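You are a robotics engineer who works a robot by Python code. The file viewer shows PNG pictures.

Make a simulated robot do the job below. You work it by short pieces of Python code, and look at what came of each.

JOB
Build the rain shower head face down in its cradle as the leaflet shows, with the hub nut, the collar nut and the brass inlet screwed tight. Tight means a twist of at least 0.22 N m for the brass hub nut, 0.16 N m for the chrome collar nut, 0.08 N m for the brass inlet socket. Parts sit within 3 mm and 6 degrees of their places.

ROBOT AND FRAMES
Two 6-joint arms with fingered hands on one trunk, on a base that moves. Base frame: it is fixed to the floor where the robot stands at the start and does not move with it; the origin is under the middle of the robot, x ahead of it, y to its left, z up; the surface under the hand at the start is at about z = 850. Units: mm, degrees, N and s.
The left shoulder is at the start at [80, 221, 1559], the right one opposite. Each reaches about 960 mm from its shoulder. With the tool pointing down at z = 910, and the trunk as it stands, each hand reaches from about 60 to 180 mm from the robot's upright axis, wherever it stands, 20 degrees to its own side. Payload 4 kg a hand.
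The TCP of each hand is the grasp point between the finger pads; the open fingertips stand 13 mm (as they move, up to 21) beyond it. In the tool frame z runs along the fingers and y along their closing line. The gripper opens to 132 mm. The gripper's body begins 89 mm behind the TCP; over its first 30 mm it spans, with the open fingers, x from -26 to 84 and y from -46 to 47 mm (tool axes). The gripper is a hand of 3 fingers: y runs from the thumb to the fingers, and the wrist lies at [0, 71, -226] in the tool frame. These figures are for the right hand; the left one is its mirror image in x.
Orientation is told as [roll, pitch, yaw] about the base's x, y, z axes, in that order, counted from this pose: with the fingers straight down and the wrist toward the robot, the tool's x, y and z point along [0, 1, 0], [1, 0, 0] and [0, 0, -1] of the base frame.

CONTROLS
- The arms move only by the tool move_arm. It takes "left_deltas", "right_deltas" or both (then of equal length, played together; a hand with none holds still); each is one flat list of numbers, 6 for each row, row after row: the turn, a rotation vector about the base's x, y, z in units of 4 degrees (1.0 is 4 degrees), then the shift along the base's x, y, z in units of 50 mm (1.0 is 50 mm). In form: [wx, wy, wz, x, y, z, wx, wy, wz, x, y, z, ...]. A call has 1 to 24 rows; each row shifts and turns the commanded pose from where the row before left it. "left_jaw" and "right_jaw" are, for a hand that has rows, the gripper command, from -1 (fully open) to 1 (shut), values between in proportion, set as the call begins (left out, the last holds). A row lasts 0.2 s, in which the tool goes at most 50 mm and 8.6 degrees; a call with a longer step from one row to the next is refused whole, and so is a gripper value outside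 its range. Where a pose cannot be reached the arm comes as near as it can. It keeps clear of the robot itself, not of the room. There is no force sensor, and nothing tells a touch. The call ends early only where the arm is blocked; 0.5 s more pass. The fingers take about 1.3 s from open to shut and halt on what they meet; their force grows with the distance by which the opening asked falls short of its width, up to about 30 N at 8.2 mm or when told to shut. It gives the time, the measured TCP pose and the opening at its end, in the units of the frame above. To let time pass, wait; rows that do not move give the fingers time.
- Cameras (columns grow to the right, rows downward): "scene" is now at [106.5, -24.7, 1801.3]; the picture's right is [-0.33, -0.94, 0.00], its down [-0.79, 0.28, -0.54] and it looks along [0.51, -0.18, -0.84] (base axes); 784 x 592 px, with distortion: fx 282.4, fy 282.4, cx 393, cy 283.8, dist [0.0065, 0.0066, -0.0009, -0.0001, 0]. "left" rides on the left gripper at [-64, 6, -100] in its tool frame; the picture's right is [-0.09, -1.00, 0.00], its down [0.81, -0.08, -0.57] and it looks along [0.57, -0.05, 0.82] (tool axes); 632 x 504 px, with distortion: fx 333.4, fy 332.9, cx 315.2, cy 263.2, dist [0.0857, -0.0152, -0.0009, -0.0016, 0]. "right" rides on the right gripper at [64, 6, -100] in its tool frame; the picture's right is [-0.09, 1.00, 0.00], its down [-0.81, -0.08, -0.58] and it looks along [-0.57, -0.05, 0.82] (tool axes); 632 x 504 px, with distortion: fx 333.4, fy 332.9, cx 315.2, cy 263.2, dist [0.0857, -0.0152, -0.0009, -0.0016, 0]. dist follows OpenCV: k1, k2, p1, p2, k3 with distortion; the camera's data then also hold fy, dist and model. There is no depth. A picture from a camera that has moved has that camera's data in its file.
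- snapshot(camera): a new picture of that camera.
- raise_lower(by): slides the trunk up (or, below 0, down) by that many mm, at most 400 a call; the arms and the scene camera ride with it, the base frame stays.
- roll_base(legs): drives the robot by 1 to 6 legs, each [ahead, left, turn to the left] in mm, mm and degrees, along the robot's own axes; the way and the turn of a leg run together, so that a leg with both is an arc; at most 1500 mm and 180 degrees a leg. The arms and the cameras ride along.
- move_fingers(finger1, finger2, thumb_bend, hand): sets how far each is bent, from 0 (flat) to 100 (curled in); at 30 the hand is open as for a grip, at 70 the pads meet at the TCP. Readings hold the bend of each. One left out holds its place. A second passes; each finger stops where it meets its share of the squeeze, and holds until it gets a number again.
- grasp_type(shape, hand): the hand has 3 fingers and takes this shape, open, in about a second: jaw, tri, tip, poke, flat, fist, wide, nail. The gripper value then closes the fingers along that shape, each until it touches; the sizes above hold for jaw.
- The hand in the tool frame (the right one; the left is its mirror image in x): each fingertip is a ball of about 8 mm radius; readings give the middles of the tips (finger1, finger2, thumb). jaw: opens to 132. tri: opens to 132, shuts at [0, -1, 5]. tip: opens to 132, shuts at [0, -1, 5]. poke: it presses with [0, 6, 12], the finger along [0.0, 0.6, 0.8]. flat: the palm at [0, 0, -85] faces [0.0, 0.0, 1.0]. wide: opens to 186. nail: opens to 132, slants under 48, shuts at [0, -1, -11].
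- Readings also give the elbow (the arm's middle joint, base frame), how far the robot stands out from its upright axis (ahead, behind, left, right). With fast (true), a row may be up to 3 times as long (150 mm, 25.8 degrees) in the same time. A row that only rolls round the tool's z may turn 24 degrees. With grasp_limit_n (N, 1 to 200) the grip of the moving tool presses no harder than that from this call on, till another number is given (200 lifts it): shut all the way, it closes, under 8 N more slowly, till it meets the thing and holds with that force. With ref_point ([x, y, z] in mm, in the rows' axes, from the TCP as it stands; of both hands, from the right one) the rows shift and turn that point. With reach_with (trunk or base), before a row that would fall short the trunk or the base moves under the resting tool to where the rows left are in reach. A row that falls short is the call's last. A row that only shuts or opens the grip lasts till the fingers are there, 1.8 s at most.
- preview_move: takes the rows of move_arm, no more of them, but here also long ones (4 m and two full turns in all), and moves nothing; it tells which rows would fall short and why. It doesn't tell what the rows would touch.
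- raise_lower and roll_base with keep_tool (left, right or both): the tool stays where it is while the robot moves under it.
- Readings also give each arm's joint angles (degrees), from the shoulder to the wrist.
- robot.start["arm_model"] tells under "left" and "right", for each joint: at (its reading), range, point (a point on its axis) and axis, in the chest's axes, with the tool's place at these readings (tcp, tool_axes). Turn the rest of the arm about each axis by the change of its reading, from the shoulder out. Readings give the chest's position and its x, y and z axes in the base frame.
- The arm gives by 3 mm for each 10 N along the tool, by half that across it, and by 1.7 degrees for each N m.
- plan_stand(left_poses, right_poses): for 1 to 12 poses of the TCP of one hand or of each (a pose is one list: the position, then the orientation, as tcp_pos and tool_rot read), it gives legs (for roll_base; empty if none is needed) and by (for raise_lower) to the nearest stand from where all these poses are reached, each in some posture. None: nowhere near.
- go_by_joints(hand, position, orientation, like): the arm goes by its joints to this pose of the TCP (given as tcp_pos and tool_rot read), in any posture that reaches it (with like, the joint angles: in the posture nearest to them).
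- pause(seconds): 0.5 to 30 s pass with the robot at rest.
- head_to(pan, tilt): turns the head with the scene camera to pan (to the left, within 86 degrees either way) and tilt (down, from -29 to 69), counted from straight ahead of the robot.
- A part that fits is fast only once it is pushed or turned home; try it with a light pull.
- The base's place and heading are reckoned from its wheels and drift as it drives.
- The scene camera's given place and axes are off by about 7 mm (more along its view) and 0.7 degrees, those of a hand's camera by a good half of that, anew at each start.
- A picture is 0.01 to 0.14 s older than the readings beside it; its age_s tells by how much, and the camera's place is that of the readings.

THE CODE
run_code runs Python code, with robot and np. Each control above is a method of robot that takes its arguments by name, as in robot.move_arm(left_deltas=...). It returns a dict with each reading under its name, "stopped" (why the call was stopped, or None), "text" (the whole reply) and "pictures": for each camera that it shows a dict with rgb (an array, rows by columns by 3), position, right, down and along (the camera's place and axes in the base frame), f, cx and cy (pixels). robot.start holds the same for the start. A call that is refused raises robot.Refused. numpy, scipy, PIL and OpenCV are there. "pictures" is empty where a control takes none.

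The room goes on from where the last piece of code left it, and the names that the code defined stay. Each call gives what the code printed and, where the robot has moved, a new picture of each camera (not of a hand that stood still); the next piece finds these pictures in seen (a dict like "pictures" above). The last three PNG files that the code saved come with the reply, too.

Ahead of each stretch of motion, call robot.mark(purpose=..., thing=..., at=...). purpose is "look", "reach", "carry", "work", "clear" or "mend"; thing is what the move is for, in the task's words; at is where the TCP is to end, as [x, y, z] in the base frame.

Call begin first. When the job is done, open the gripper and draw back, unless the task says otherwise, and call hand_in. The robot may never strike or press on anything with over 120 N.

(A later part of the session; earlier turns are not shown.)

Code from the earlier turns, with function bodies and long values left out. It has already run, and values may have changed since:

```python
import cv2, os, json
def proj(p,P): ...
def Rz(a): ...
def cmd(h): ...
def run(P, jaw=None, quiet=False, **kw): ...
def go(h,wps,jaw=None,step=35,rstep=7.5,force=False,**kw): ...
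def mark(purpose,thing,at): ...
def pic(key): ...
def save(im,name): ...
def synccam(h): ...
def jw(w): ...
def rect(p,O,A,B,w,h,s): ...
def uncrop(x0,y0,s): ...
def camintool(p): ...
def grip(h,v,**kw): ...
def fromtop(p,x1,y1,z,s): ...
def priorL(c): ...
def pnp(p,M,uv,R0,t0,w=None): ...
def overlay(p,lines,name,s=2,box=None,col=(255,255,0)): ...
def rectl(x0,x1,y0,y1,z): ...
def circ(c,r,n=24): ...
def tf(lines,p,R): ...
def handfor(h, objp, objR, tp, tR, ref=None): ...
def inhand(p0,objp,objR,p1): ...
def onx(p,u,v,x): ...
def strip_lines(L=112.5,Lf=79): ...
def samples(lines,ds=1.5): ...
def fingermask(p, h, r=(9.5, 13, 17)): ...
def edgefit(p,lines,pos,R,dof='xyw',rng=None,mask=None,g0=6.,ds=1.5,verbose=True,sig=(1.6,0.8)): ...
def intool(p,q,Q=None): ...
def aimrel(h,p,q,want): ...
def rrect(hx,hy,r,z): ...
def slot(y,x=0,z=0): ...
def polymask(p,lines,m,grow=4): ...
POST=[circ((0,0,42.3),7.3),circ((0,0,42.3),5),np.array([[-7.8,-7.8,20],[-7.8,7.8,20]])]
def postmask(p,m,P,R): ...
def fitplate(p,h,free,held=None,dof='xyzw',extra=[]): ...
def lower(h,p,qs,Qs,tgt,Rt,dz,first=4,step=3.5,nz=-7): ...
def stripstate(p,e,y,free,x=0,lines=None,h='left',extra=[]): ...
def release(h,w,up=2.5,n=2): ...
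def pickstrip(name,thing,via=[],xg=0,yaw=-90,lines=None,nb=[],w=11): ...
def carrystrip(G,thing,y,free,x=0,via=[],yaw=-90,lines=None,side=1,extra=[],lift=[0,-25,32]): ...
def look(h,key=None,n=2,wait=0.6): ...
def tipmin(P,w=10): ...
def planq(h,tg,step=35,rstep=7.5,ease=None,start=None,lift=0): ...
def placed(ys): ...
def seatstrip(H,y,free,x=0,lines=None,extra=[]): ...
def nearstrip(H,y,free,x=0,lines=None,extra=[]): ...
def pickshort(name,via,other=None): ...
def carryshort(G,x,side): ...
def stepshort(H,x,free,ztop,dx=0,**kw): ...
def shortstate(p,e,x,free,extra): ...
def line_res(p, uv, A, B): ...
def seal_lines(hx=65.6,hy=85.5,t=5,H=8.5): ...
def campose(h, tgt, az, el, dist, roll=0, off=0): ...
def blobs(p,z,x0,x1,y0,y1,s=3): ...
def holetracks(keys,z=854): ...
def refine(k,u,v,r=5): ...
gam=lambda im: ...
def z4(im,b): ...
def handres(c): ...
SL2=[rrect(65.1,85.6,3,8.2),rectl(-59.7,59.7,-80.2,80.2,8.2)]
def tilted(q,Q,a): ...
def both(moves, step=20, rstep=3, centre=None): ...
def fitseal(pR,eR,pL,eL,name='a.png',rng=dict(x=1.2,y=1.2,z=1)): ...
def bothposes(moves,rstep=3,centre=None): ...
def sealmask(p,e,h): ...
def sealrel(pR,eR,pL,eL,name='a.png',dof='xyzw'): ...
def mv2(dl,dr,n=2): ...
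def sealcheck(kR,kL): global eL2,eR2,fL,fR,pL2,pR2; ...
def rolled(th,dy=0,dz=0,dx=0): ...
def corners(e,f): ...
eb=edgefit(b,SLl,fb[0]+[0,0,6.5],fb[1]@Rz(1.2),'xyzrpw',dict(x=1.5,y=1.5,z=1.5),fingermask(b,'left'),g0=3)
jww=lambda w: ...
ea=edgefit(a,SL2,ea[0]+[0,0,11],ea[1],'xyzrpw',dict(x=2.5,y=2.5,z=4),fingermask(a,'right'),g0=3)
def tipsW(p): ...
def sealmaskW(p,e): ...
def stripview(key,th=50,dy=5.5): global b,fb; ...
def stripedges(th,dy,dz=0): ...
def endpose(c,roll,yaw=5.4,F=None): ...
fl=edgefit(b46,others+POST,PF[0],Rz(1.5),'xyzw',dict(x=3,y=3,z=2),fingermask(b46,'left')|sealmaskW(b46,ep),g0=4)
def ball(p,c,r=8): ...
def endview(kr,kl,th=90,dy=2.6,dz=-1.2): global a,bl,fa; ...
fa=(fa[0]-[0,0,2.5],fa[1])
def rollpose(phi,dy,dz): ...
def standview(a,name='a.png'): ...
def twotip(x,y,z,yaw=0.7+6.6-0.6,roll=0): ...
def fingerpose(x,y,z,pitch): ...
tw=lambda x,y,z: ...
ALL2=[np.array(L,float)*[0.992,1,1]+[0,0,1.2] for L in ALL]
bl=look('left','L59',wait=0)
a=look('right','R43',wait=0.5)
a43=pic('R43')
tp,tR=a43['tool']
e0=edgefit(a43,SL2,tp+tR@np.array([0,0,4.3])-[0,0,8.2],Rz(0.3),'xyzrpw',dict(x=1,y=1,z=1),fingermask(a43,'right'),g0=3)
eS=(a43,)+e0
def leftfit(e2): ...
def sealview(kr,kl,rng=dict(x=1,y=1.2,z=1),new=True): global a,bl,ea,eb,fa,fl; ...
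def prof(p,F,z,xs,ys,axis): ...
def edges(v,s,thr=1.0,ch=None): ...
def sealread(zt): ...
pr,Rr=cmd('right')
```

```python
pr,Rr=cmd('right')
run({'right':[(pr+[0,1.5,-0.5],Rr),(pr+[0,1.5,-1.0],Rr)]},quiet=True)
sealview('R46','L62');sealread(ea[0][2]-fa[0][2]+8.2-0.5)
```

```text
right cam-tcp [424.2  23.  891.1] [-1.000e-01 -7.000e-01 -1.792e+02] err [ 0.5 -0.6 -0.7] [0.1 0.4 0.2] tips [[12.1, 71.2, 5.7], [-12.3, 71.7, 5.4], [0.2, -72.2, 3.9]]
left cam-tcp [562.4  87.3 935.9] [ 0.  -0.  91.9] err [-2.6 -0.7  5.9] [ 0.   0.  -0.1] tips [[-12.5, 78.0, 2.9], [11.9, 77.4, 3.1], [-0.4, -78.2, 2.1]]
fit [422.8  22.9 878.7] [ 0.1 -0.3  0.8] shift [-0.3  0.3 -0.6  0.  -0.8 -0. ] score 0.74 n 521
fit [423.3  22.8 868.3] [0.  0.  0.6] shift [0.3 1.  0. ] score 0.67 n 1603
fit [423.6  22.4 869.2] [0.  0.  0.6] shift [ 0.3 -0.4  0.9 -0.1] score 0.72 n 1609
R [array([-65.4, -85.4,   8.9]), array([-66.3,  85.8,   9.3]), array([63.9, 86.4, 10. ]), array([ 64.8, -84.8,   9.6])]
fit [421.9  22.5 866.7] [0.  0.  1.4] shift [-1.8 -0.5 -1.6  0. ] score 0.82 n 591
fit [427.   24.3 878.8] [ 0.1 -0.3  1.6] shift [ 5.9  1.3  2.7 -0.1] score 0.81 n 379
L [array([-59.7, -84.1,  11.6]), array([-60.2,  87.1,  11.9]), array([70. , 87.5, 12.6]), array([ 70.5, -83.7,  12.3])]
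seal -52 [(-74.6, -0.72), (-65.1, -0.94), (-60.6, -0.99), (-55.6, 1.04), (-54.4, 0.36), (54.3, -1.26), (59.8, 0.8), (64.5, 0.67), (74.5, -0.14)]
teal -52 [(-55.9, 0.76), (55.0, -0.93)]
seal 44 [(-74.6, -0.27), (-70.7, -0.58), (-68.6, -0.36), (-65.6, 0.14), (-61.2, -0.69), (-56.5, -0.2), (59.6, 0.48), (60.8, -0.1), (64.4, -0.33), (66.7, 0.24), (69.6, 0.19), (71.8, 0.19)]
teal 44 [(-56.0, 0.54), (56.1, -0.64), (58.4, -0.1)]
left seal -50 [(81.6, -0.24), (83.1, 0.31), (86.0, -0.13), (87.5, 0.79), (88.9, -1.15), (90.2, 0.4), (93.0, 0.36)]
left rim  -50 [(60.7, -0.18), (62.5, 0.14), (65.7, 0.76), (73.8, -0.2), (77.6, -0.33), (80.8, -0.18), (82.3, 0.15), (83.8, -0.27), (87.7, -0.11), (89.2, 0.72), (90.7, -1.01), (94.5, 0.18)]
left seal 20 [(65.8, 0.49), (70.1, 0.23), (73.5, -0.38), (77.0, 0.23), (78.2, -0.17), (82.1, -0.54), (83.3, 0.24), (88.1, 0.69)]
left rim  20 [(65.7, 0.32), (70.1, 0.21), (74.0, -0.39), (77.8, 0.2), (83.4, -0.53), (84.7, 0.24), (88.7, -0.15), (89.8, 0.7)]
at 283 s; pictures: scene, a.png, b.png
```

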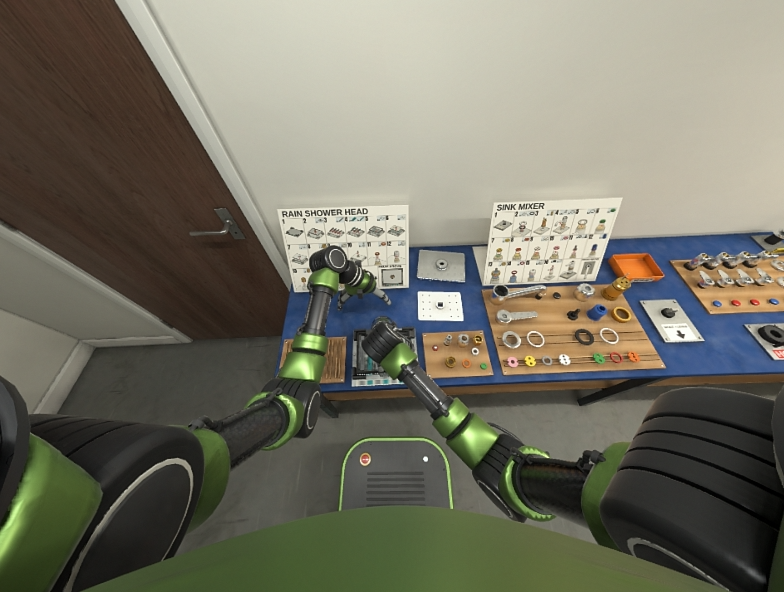

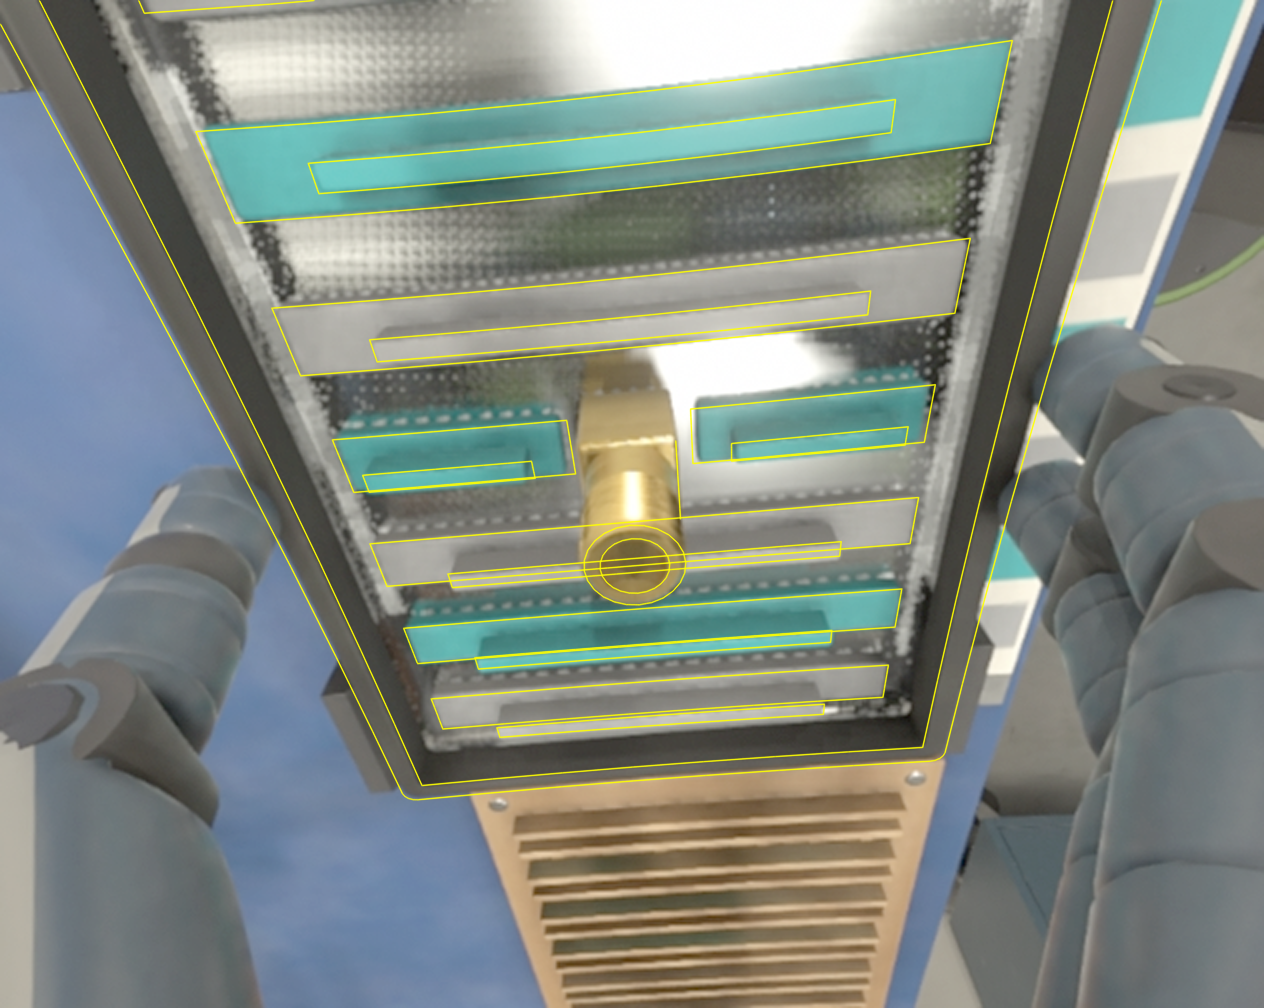

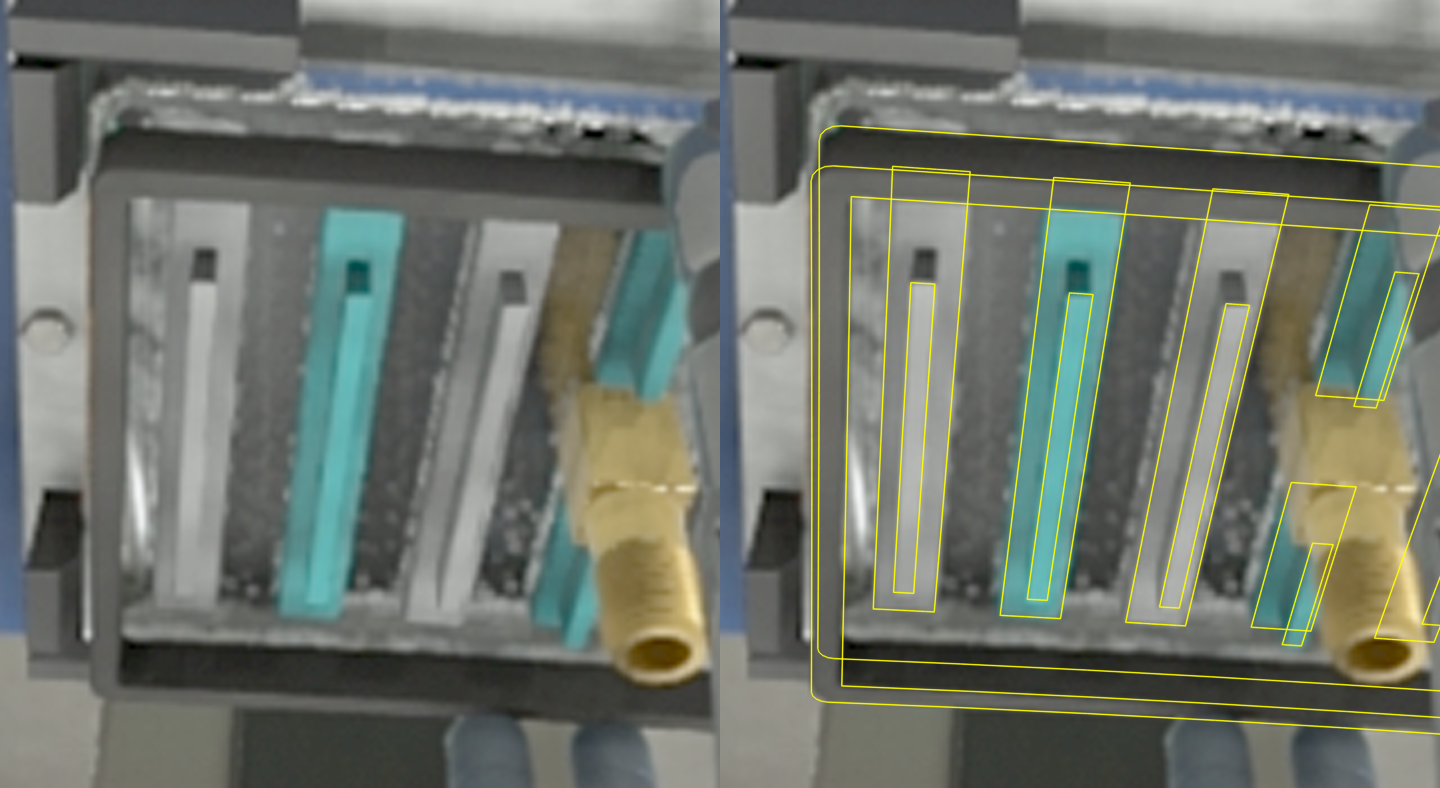

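```python
pr,Rr=cmd('right')
run({'right':[(pr+[0.2,-0.7,-1],Rr),(pr+[0.3,-0.7,-2],Rr),(pr+[0.3,-0.7,-3.2],Rr)]},quiet=True)
sealview('R47','L63',dict(x=1,y=1.2,z=2));sealread(ea[0][2]-fa[0][2]+8.2-0.5)
```

```text
right cam-tcp [423.3  21.6 889.6] [-1.000e-01 -9.000e-01 -1.792e+02] err [-0.7 -1.3  1. ] [0.1 0.6 0.2] tips [[12.0, 73.3, 4.6], [-12.3, 71.7, 5.4], [0.2, -72.2, 3.9]]
left cam-tcp [562.4  87.4 935.8] [-0.  -0.  91.9] err [-2.6 -0.6  5.8] [ 0.   0.  -0.1] tips [[-12.5, 78.0, 2.9], [11.9, 77.4, 3.1], [-0.4, -78.2, 2.1]]
fit [421.7  21.5 877.7] [0.  0.2 0.8] shift [-0.4  0.3 -0.1 -0.1 -0.4 -0. ] score 0.76 n 524
fit [422.   21.7 868.3] [0.  0.  0.6] shift [-1.  -0.1 -0. ] score 0.69 n 1579
fit [422.2  21.4 869. ] [0.  0.  0.5] shift [ 0.3 -0.3  0.7 -0.1] score 0.71 n 1591
R [array([-65.2, -85.9,   8.9]), array([-66. ,  85.3,   8.9]), array([64.2, 86. ,  8.4]), array([ 65. , -85.2,   8.4])]
fit [423.6  22.6 867.5] [0.  0.  1.5] shift [-0.1 -0.4 -0.8  0.1] score 0.82 n 588
fit [427.3  24.1 878. ] [0.  0.2 1.5] shift [ 4.1  1.4  1.9 -0.3] score 0.81 n 379
L [array([-61.4, -84.3,  10.7]), array([-61.4,  86.9,  10.8]), array([68.8, 86.9, 10.2]), array([ 68.8, -84.3,  10.2])]
seal -52 [(-74.7, -0.58), (-65.3, -0.96), (-60.7, -0.96), (-55.6, 1.04), (-54.4, 0.34), (54.3, -1.33), (59.8, 0.75), (64.5, 0.68), (74.5, -0.11)]
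teal -52 [(-55.9, 0.77), (55.1, -0.85)]
seal 44 [(-74.6, -0.22), (-71.1, -0.53), (-68.8, -0.35), (-66.4, -0.19), (-65.5, 0.31), (-61.0, -0.63), (-55.8, -0.3), (59.5, 0.45), (60.7, -0.11), (64.3, -0.41), (66.7, 0.25), (69.3, 0.22), (70.8, 0.16), (72.0, 0.17)]
teal 44 [(-55.9, 0.56), (54.4, -0.15), (55.9, -0.74), (58.5, -0.11)]
left seal -50 [(76.8, -0.12), (81.2, -0.31), (82.4, 0.38), (85.1, -0.22), (86.5, 1.09), (89.0, -1.38), (90.2, 0.44), (92.9, 0.38)]
left rim  -50 [(61.8, -0.17), (64.2, -0.11), (65.7, 0.73), (73.6, -0.19), (77.4, -0.4), (79.3, 0.25), (80.7, -0.17), (82.8, -0.37), (83.9, 0.21), (86.6, -0.35), (88.0, 1.26), (90.6, -1.49), (91.9, 0.38), (94.5, 0.25)]
left seal 20 [(65.7, 0.44), (69.9, 0.24), (73.3, -0.4), (76.8, 0.23), (77.9, -0.3), (80.2, 0.16), (81.5, -0.5), (82.6, 0.25), (87.5, 0.44), (88.3, 0.48)]
left rim  20 [(65.7, 0.31), (69.9, 0.16), (73.8, -0.37), (77.5, 0.22), (78.6, -0.14), (82.6, -0.55), (83.8, 0.23), (89.1, 0.37), (89.9, 0.44)]
at 285 s; pictures: scene, a.png, b.png
```

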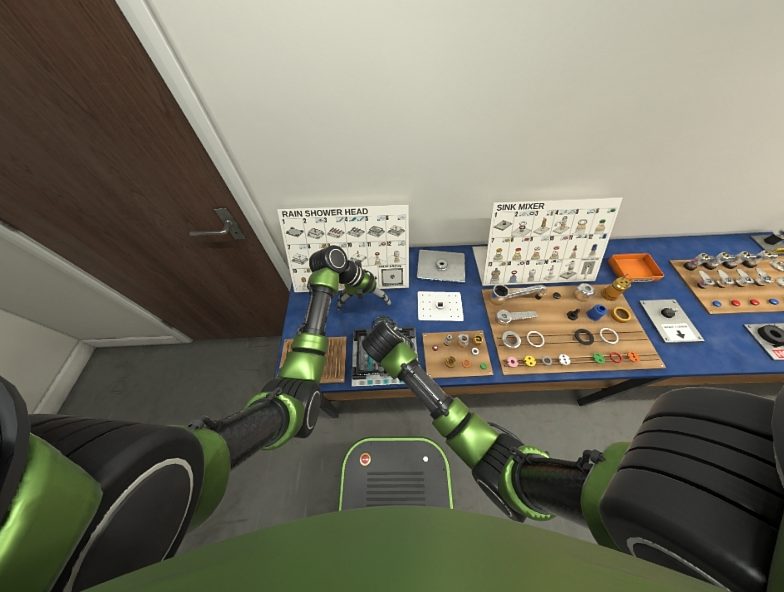

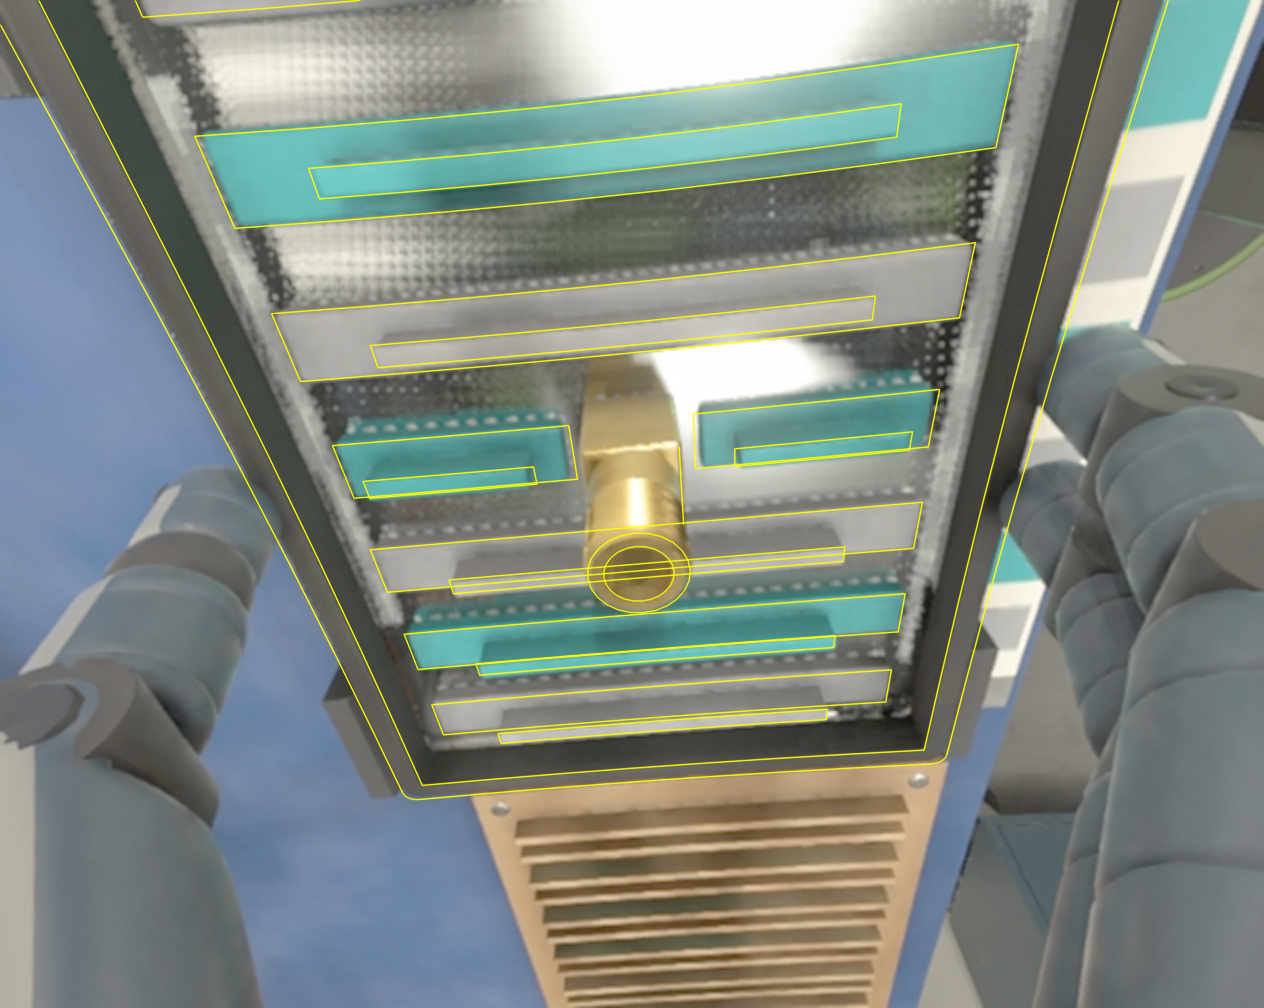

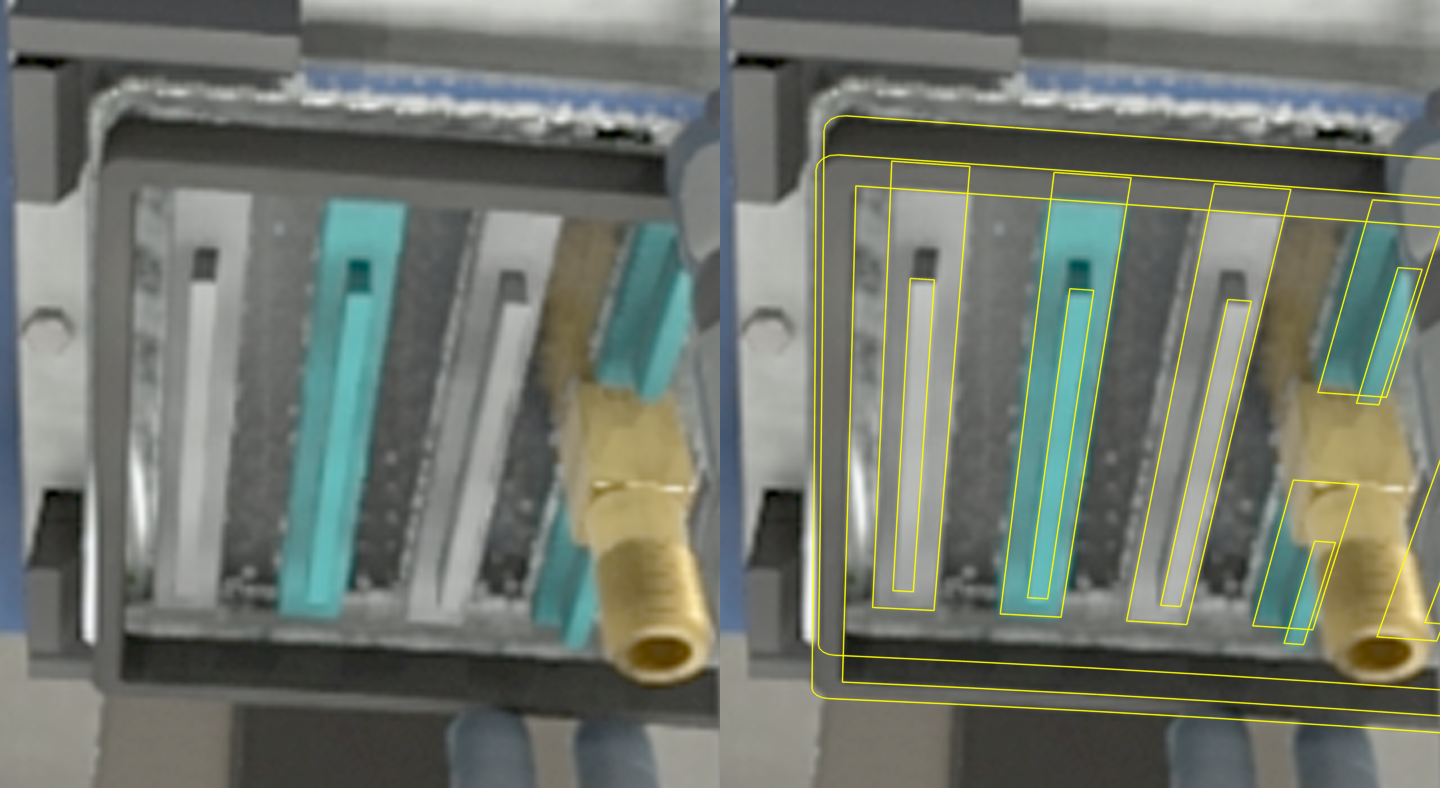

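```python
pr,Rr=cmd('right')
Rn=Rz(-0.4)@Rr
run({'right':[(pr+[0.4,0,0.5],Rn),(pr+[0.8,0,0],Rn),(pr+[0.8,0,-0.8],Rn)]},quiet=True)
sealview('R48','L64',dict(x=1,y=1.2,z=2));sealread(ea[0][2]-fa[0][2]+8.2-0.5)
```

```text
right cam-tcp [425.1  23.2 887.6] [-1.000e-01 -8.000e-01 -1.796e+02] err [ 0.2  0.2 -0.2] [0.1 0.5 0.2] tips [[12.0, 73.3, 4.6], [-12.2, 72.1, 4.7], [-0.6, -71.0, 4.3]]
left cam-tcp [562.4  87.2 936. ] [-0.  -0.  91.9] err [-2.6 -0.8  6. ] [ 0.  -0.  -0.1] tips [[-12.5, 78.0, 2.9], [11.9, 77.4, 3.1], [-0.4, -78.2, 2.1]]
fit [423.   23.3 875.3] [ 1.8 -0.2  0.3] shift [-0.9  0.6 -0.5  1.7 -0.7 -0.2] score 0.77 n 522
fit [422.8  22.3 868.3] [0.  0.  0.5] shift [-0.2  0.5 -0.1] score 0.68 n 1600
fit [422.9  21.9 869.1] [0.  0.  0.5] shift [ 0.1 -0.3  0.8 -0.1] score 0.72 n 1602
R [array([-65.3, -83.9,   3.2]), array([-64.7,  87.2,   8.6]), array([65.5, 86.7,  9.1]), array([ 64.9, -84.4,   3.8])]
fit [422.2  22.6 866.8] [0.  0.  1.4] shift [-1.5 -0.4 -1.5 -0. ] score 0.82 n 573
fit [424.5  25.8 871.8] [ 1.8 -0.2  1. ] shift [ 2.2  1.8 -1.2 -0.2] score 0.73 n 381
L [array([-63.3, -81.9,   2. ]), array([-62.1,  89.2,   7.3]), array([68.1, 88.2,  7.9]), array([ 66.9, -82.9,   2.6])]
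seal -52 [(-66.1, 0.74), (-64.1, -1.35), (-59.0, -1.02), (-56.1, -0.18), (-55.4, -0.14), (-54.3, 1.73), (54.2, -1.88), (55.4, 0.13), (59.4, 0.75), (63.9, 1.32), (66.1, -0.56)]
teal -52 [(-56.0, 0.86), (55.7, -0.94), (59.7, 0.29)]
seal 44 [(-71.5, -0.21), (-68.5, -0.39), (-65.5, 0.48), (-60.8, -0.63), (-58.0, -0.1), (-55.0, 1.07), (55.2, -0.28), (56.3, 0.14), (61.7, 0.47), (62.9, -0.12), (66.6, -0.45), (69.7, 0.3), (71.6, 0.15), (72.5, 0.15)]
teal 44 [(-55.9, 0.58), (54.5, -0.13), (56.1, -0.78)]
left seal -50 [(63.2, 0.12), (66.0, 0.25), (77.2, -0.27), (79.7, 0.13), (82.0, -0.19), (83.8, 0.35), (89.0, -0.54), (90.4, 0.28), (93.3, 0.44)]
left rim  -50 [(60.5, 0.11), (63.9, -0.18), (65.8, 0.55), (73.6, -0.24), (74.6, 0.11), (77.4, -0.34), (79.4, 0.18), (81.1, -0.24), (82.6, 0.34), (84.3, -0.36), (90.3, -0.4), (94.5, 0.31)]
left seal 20 [(65.8, 0.41), (70.0, 0.22), (73.5, -0.37), (77.1, 0.21), (78.1, -0.12), (79.3, 0.11), (82.9, -0.55), (84.1, 0.21), (87.5, -0.22), (88.7, 1.09), (90.5, -0.12)]
left rim  20 [(65.6, 0.29), (70.2, 0.23), (74.0, -0.36), (77.5, 0.23), (78.7, -0.12), (83.8, -0.57), (84.7, 0.35), (88.8, -0.25), (90.0, 1.08)]
at 286 s; pictures: scene, a.png, b.png
```

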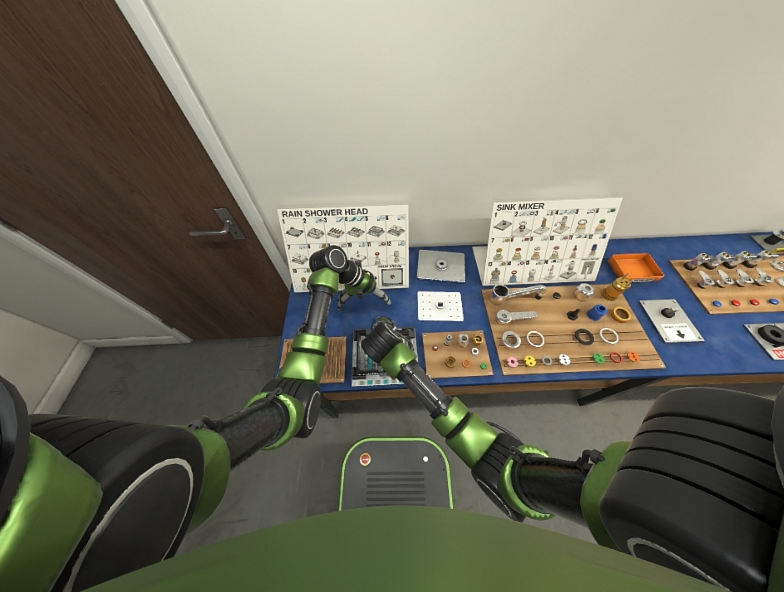

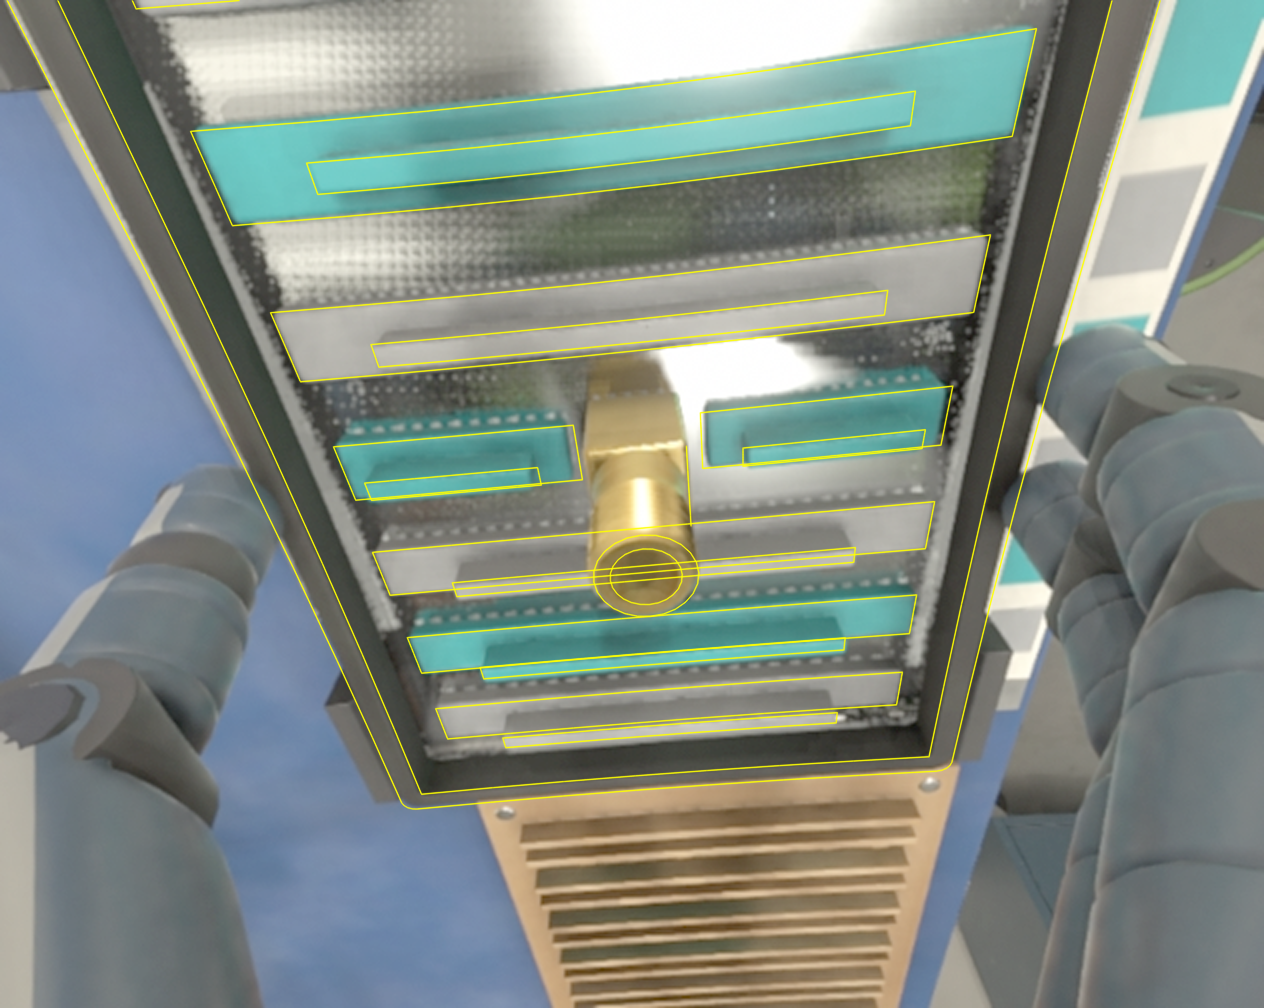

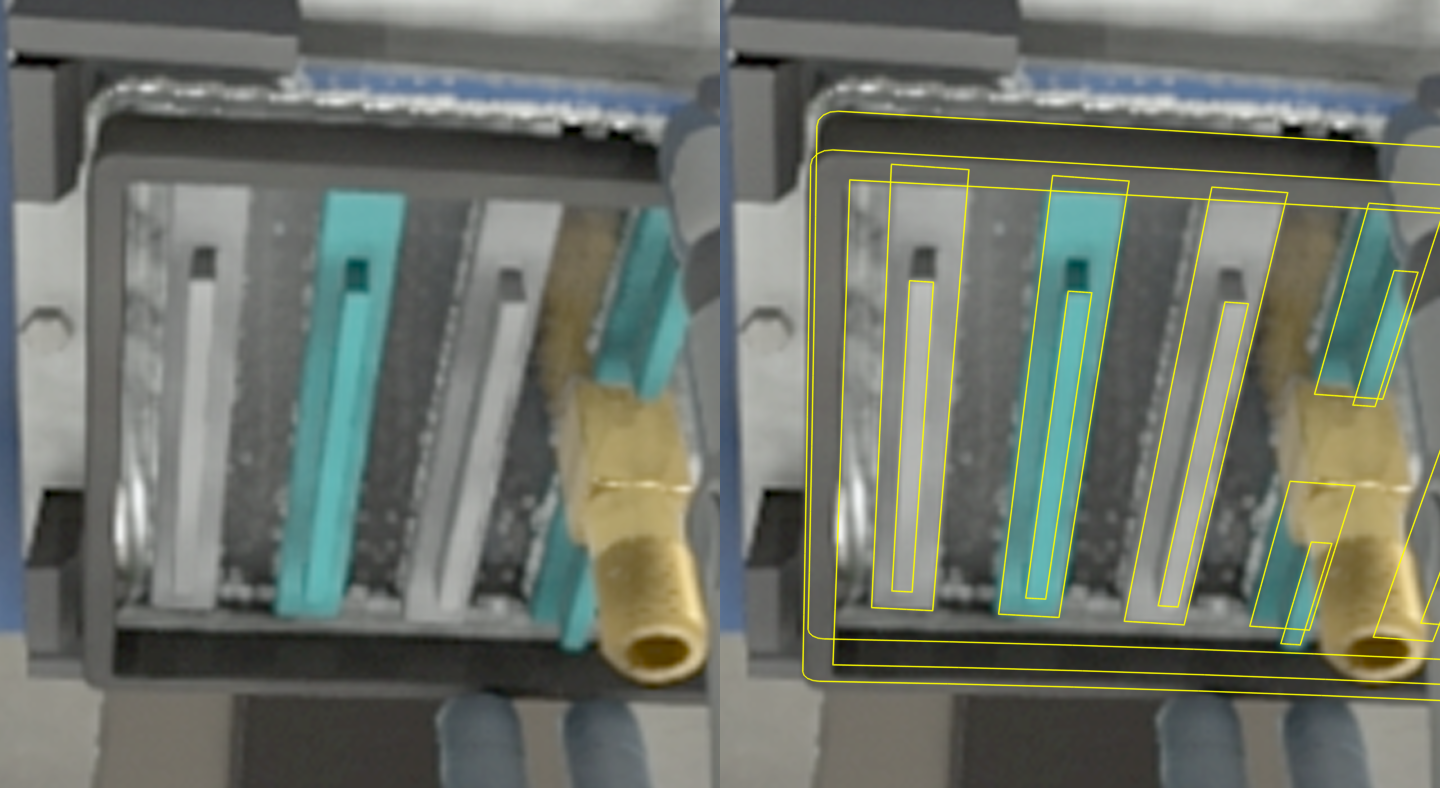

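```python
pr,Rr=cmd('right')
run({'right':[(pr+[0,-1.7,0],Rr),(pr+[0,-3.4,0],Rr)]},quiet=True)
sealview('R49','L65',dict(x=1,y=2,z=2))
```

```text
right cam-tcp [425.8  20.1 887. ] [-1.000e-01 -6.000e-01 -1.796e+02] err [ 1.   0.5 -0.8] [0.1 0.3 0.2] tips [[11.8, 72.3, 5.6], [-12.9, 71.7, 5.2], [-0.6, -71.0, 4.3]]
left cam-tcp [562.6  87.6 935.9] [-0.  -0.  91.9] err [-2.4 -0.4  5.9] [ 0.  -0.  -0.1] tips [[-12.5, 78.0, 2.9], [11.9, 77.4, 3.1], [-0.4, -78.2, 2.1]]
fit [423.8  19.7 874.2] [ 0.6 -0.7  0.3] shift [-0.9  0.  -0.9  0.4 -1.  -0.1] score 0.75 n 519
fit [423.3  22.3 868.3] [0.  0.  0.6] shift [0.3 0.5 0. ] score 0.67 n 1481
fit [423.4  21.9 869.3] [0.  0.  0.6] shift [ 0.1 -0.4  1.  -0.1] score 0.73 n 1487
R [array([-65.1, -87.5,   3.3]), array([-64.3,  83.6,   5. ]), array([65.8, 83. ,  6.5]), array([ 65.1, -88.1,   4.8])]
fit [423.1  22.7 867.2] [0.  0.  1.4] shift [-0.6 -0.3 -1.1  0. ] score 0.84 n 497
fit [428.4  22.5 874.4] [ 0.6 -0.7  0.6] shift [ 4.9  2.1  2.3 -0.6] score 0.84 n 375
L [array([-61.1, -84.9,   5.6]), array([-58.5,  86.3,   7.3]), array([71.6, 84.4,  8.9]), array([ 69.1, -86.8,   7.1])]
at 288 s; pictures: scene, a.png, b.png
```

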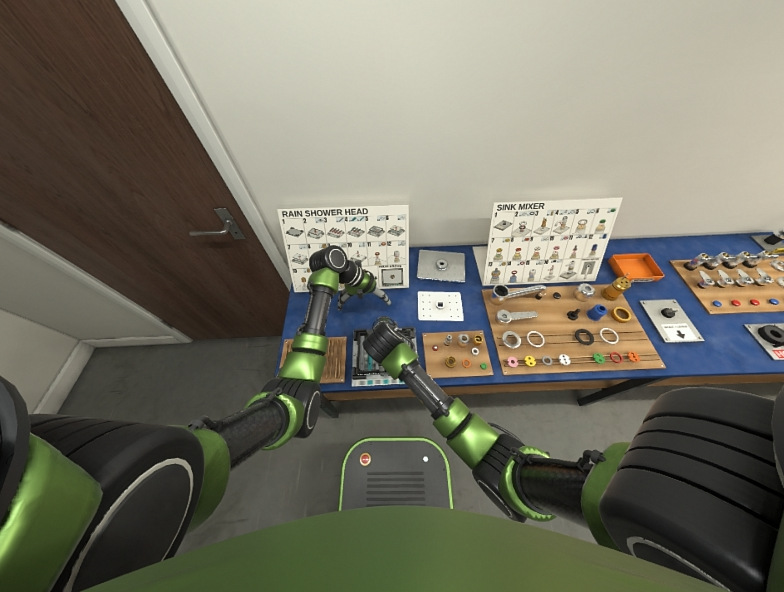

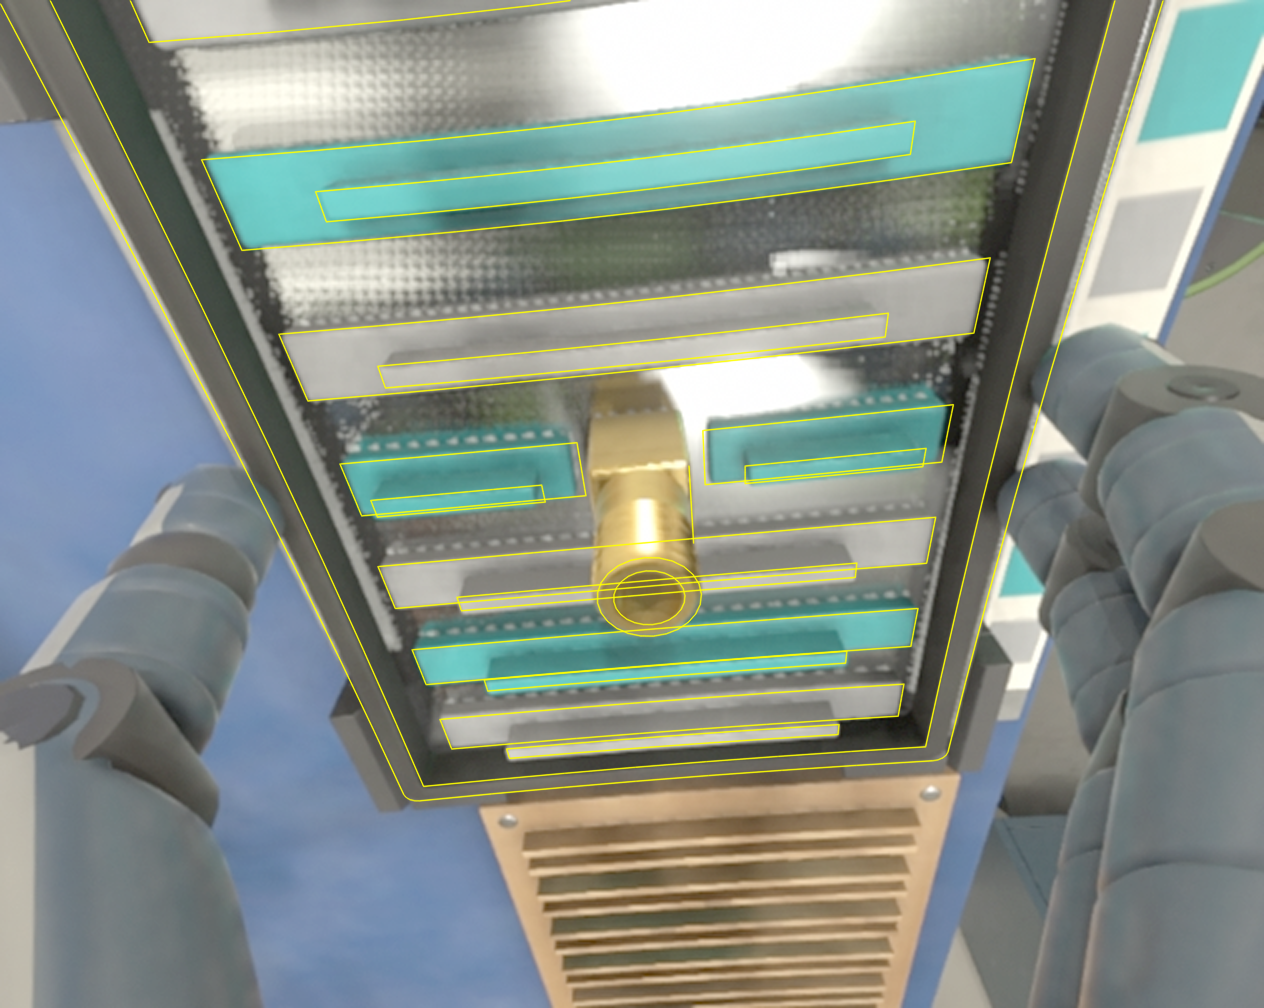

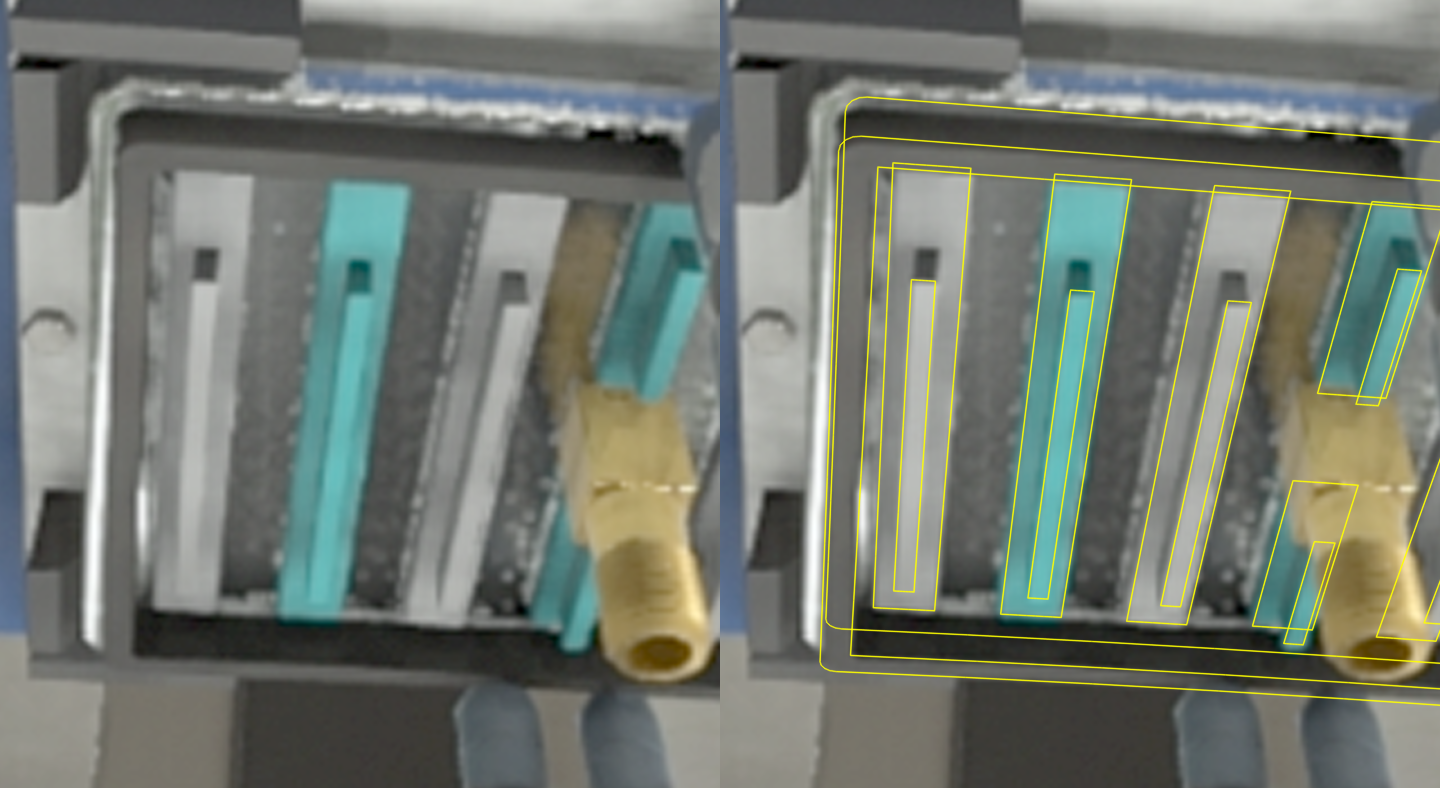

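```python
pr,Rr=cmd('right')
mark('clear','black seal frame',pr+[0,0,45])
run({'right':[(pr+[0,0.3,0.5],Rr),(pr+[0,0.5,1.0],Rr)]},{'right':jww(142)},quiet=True)
go('right',[(pr+[0,0,14],Rr,8,5),(pr+[0,-5,50],Rr,20,5)])
a=look('right','R50');bl=look('left','L66',wait=0)
fa=edgefit(a,ALL2+POST,np.array([423.,21.8,868.3]),Rz(0.6),'xyzw',dict(x=2.5,y=2.5,z=1),None,g0=5)
ea=edgefit(a,SL2,fa[0],fa[1],'xyzrpw',dict(x=1,y=1.2,z=2),None,g0=3);print(corners(ea,fa))
save(overlay(dict(a,rgb=gam(a['rgb'])),tf(SL2,*fa),None,2.6,(80,0,560,380)),'a.png')
g=dict(bl,rgb=gam(bl['rgb']));box=(240,265,510,440)
save(np.vstack([overlay(g,[],None,4,box),overlay(g,tf(SL2,*fl),None,4,box)]),'b.png')
```

```text
right t 290.2 tcp [427.3  14.8 935.3] rpy [-1.000e-01 -3.000e-01 -1.796e+02] err [ 2.4  0.3 -2.5] [0.1 0.  0.2] w 141.9 bend [26.0, 25.0, 31.0] stop None
right cam-tcp [426.1  14.3 936. ] [  -0.    -0.4 -179.7] err [ 1.3 -0.2 -1.8] [0.  0.1 0.1] tips [[12.3, 78.7, 2.8], [-12.0, 78.7, 2.9], [0.5, -80.5, 1.3]]
left cam-tcp [562.4  87.4 935.9] [-0.  -0.  91.9] err [-2.6 -0.6  5.9] [ 0.  -0.  -0.1] tips [[-12.5, 78.0, 2.9], [11.9, 77.4, 3.1], [-0.4, -78.2, 2.1]]
fit [423.8  22.4 869.7] [0.  0.  0.5] shift [ 0.8  0.6  1.4 -0.1] score 0.77 n 1779
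fit [424.   19.8 874. ] [ 0.2 -0.5  0.2] shift [ 0.2 -2.6  4.3  0.2 -0.5 -0.3] score 0.81 n 578
[array([-65.4, -87.8,   3.5]), array([-64.5,  83.4,   4. ]), array([65.7, 82.7,  5.1]), array([ 64.8, -88.5,   4.6])]
at 291 s; pictures: scene, right, a.png, b.png
```

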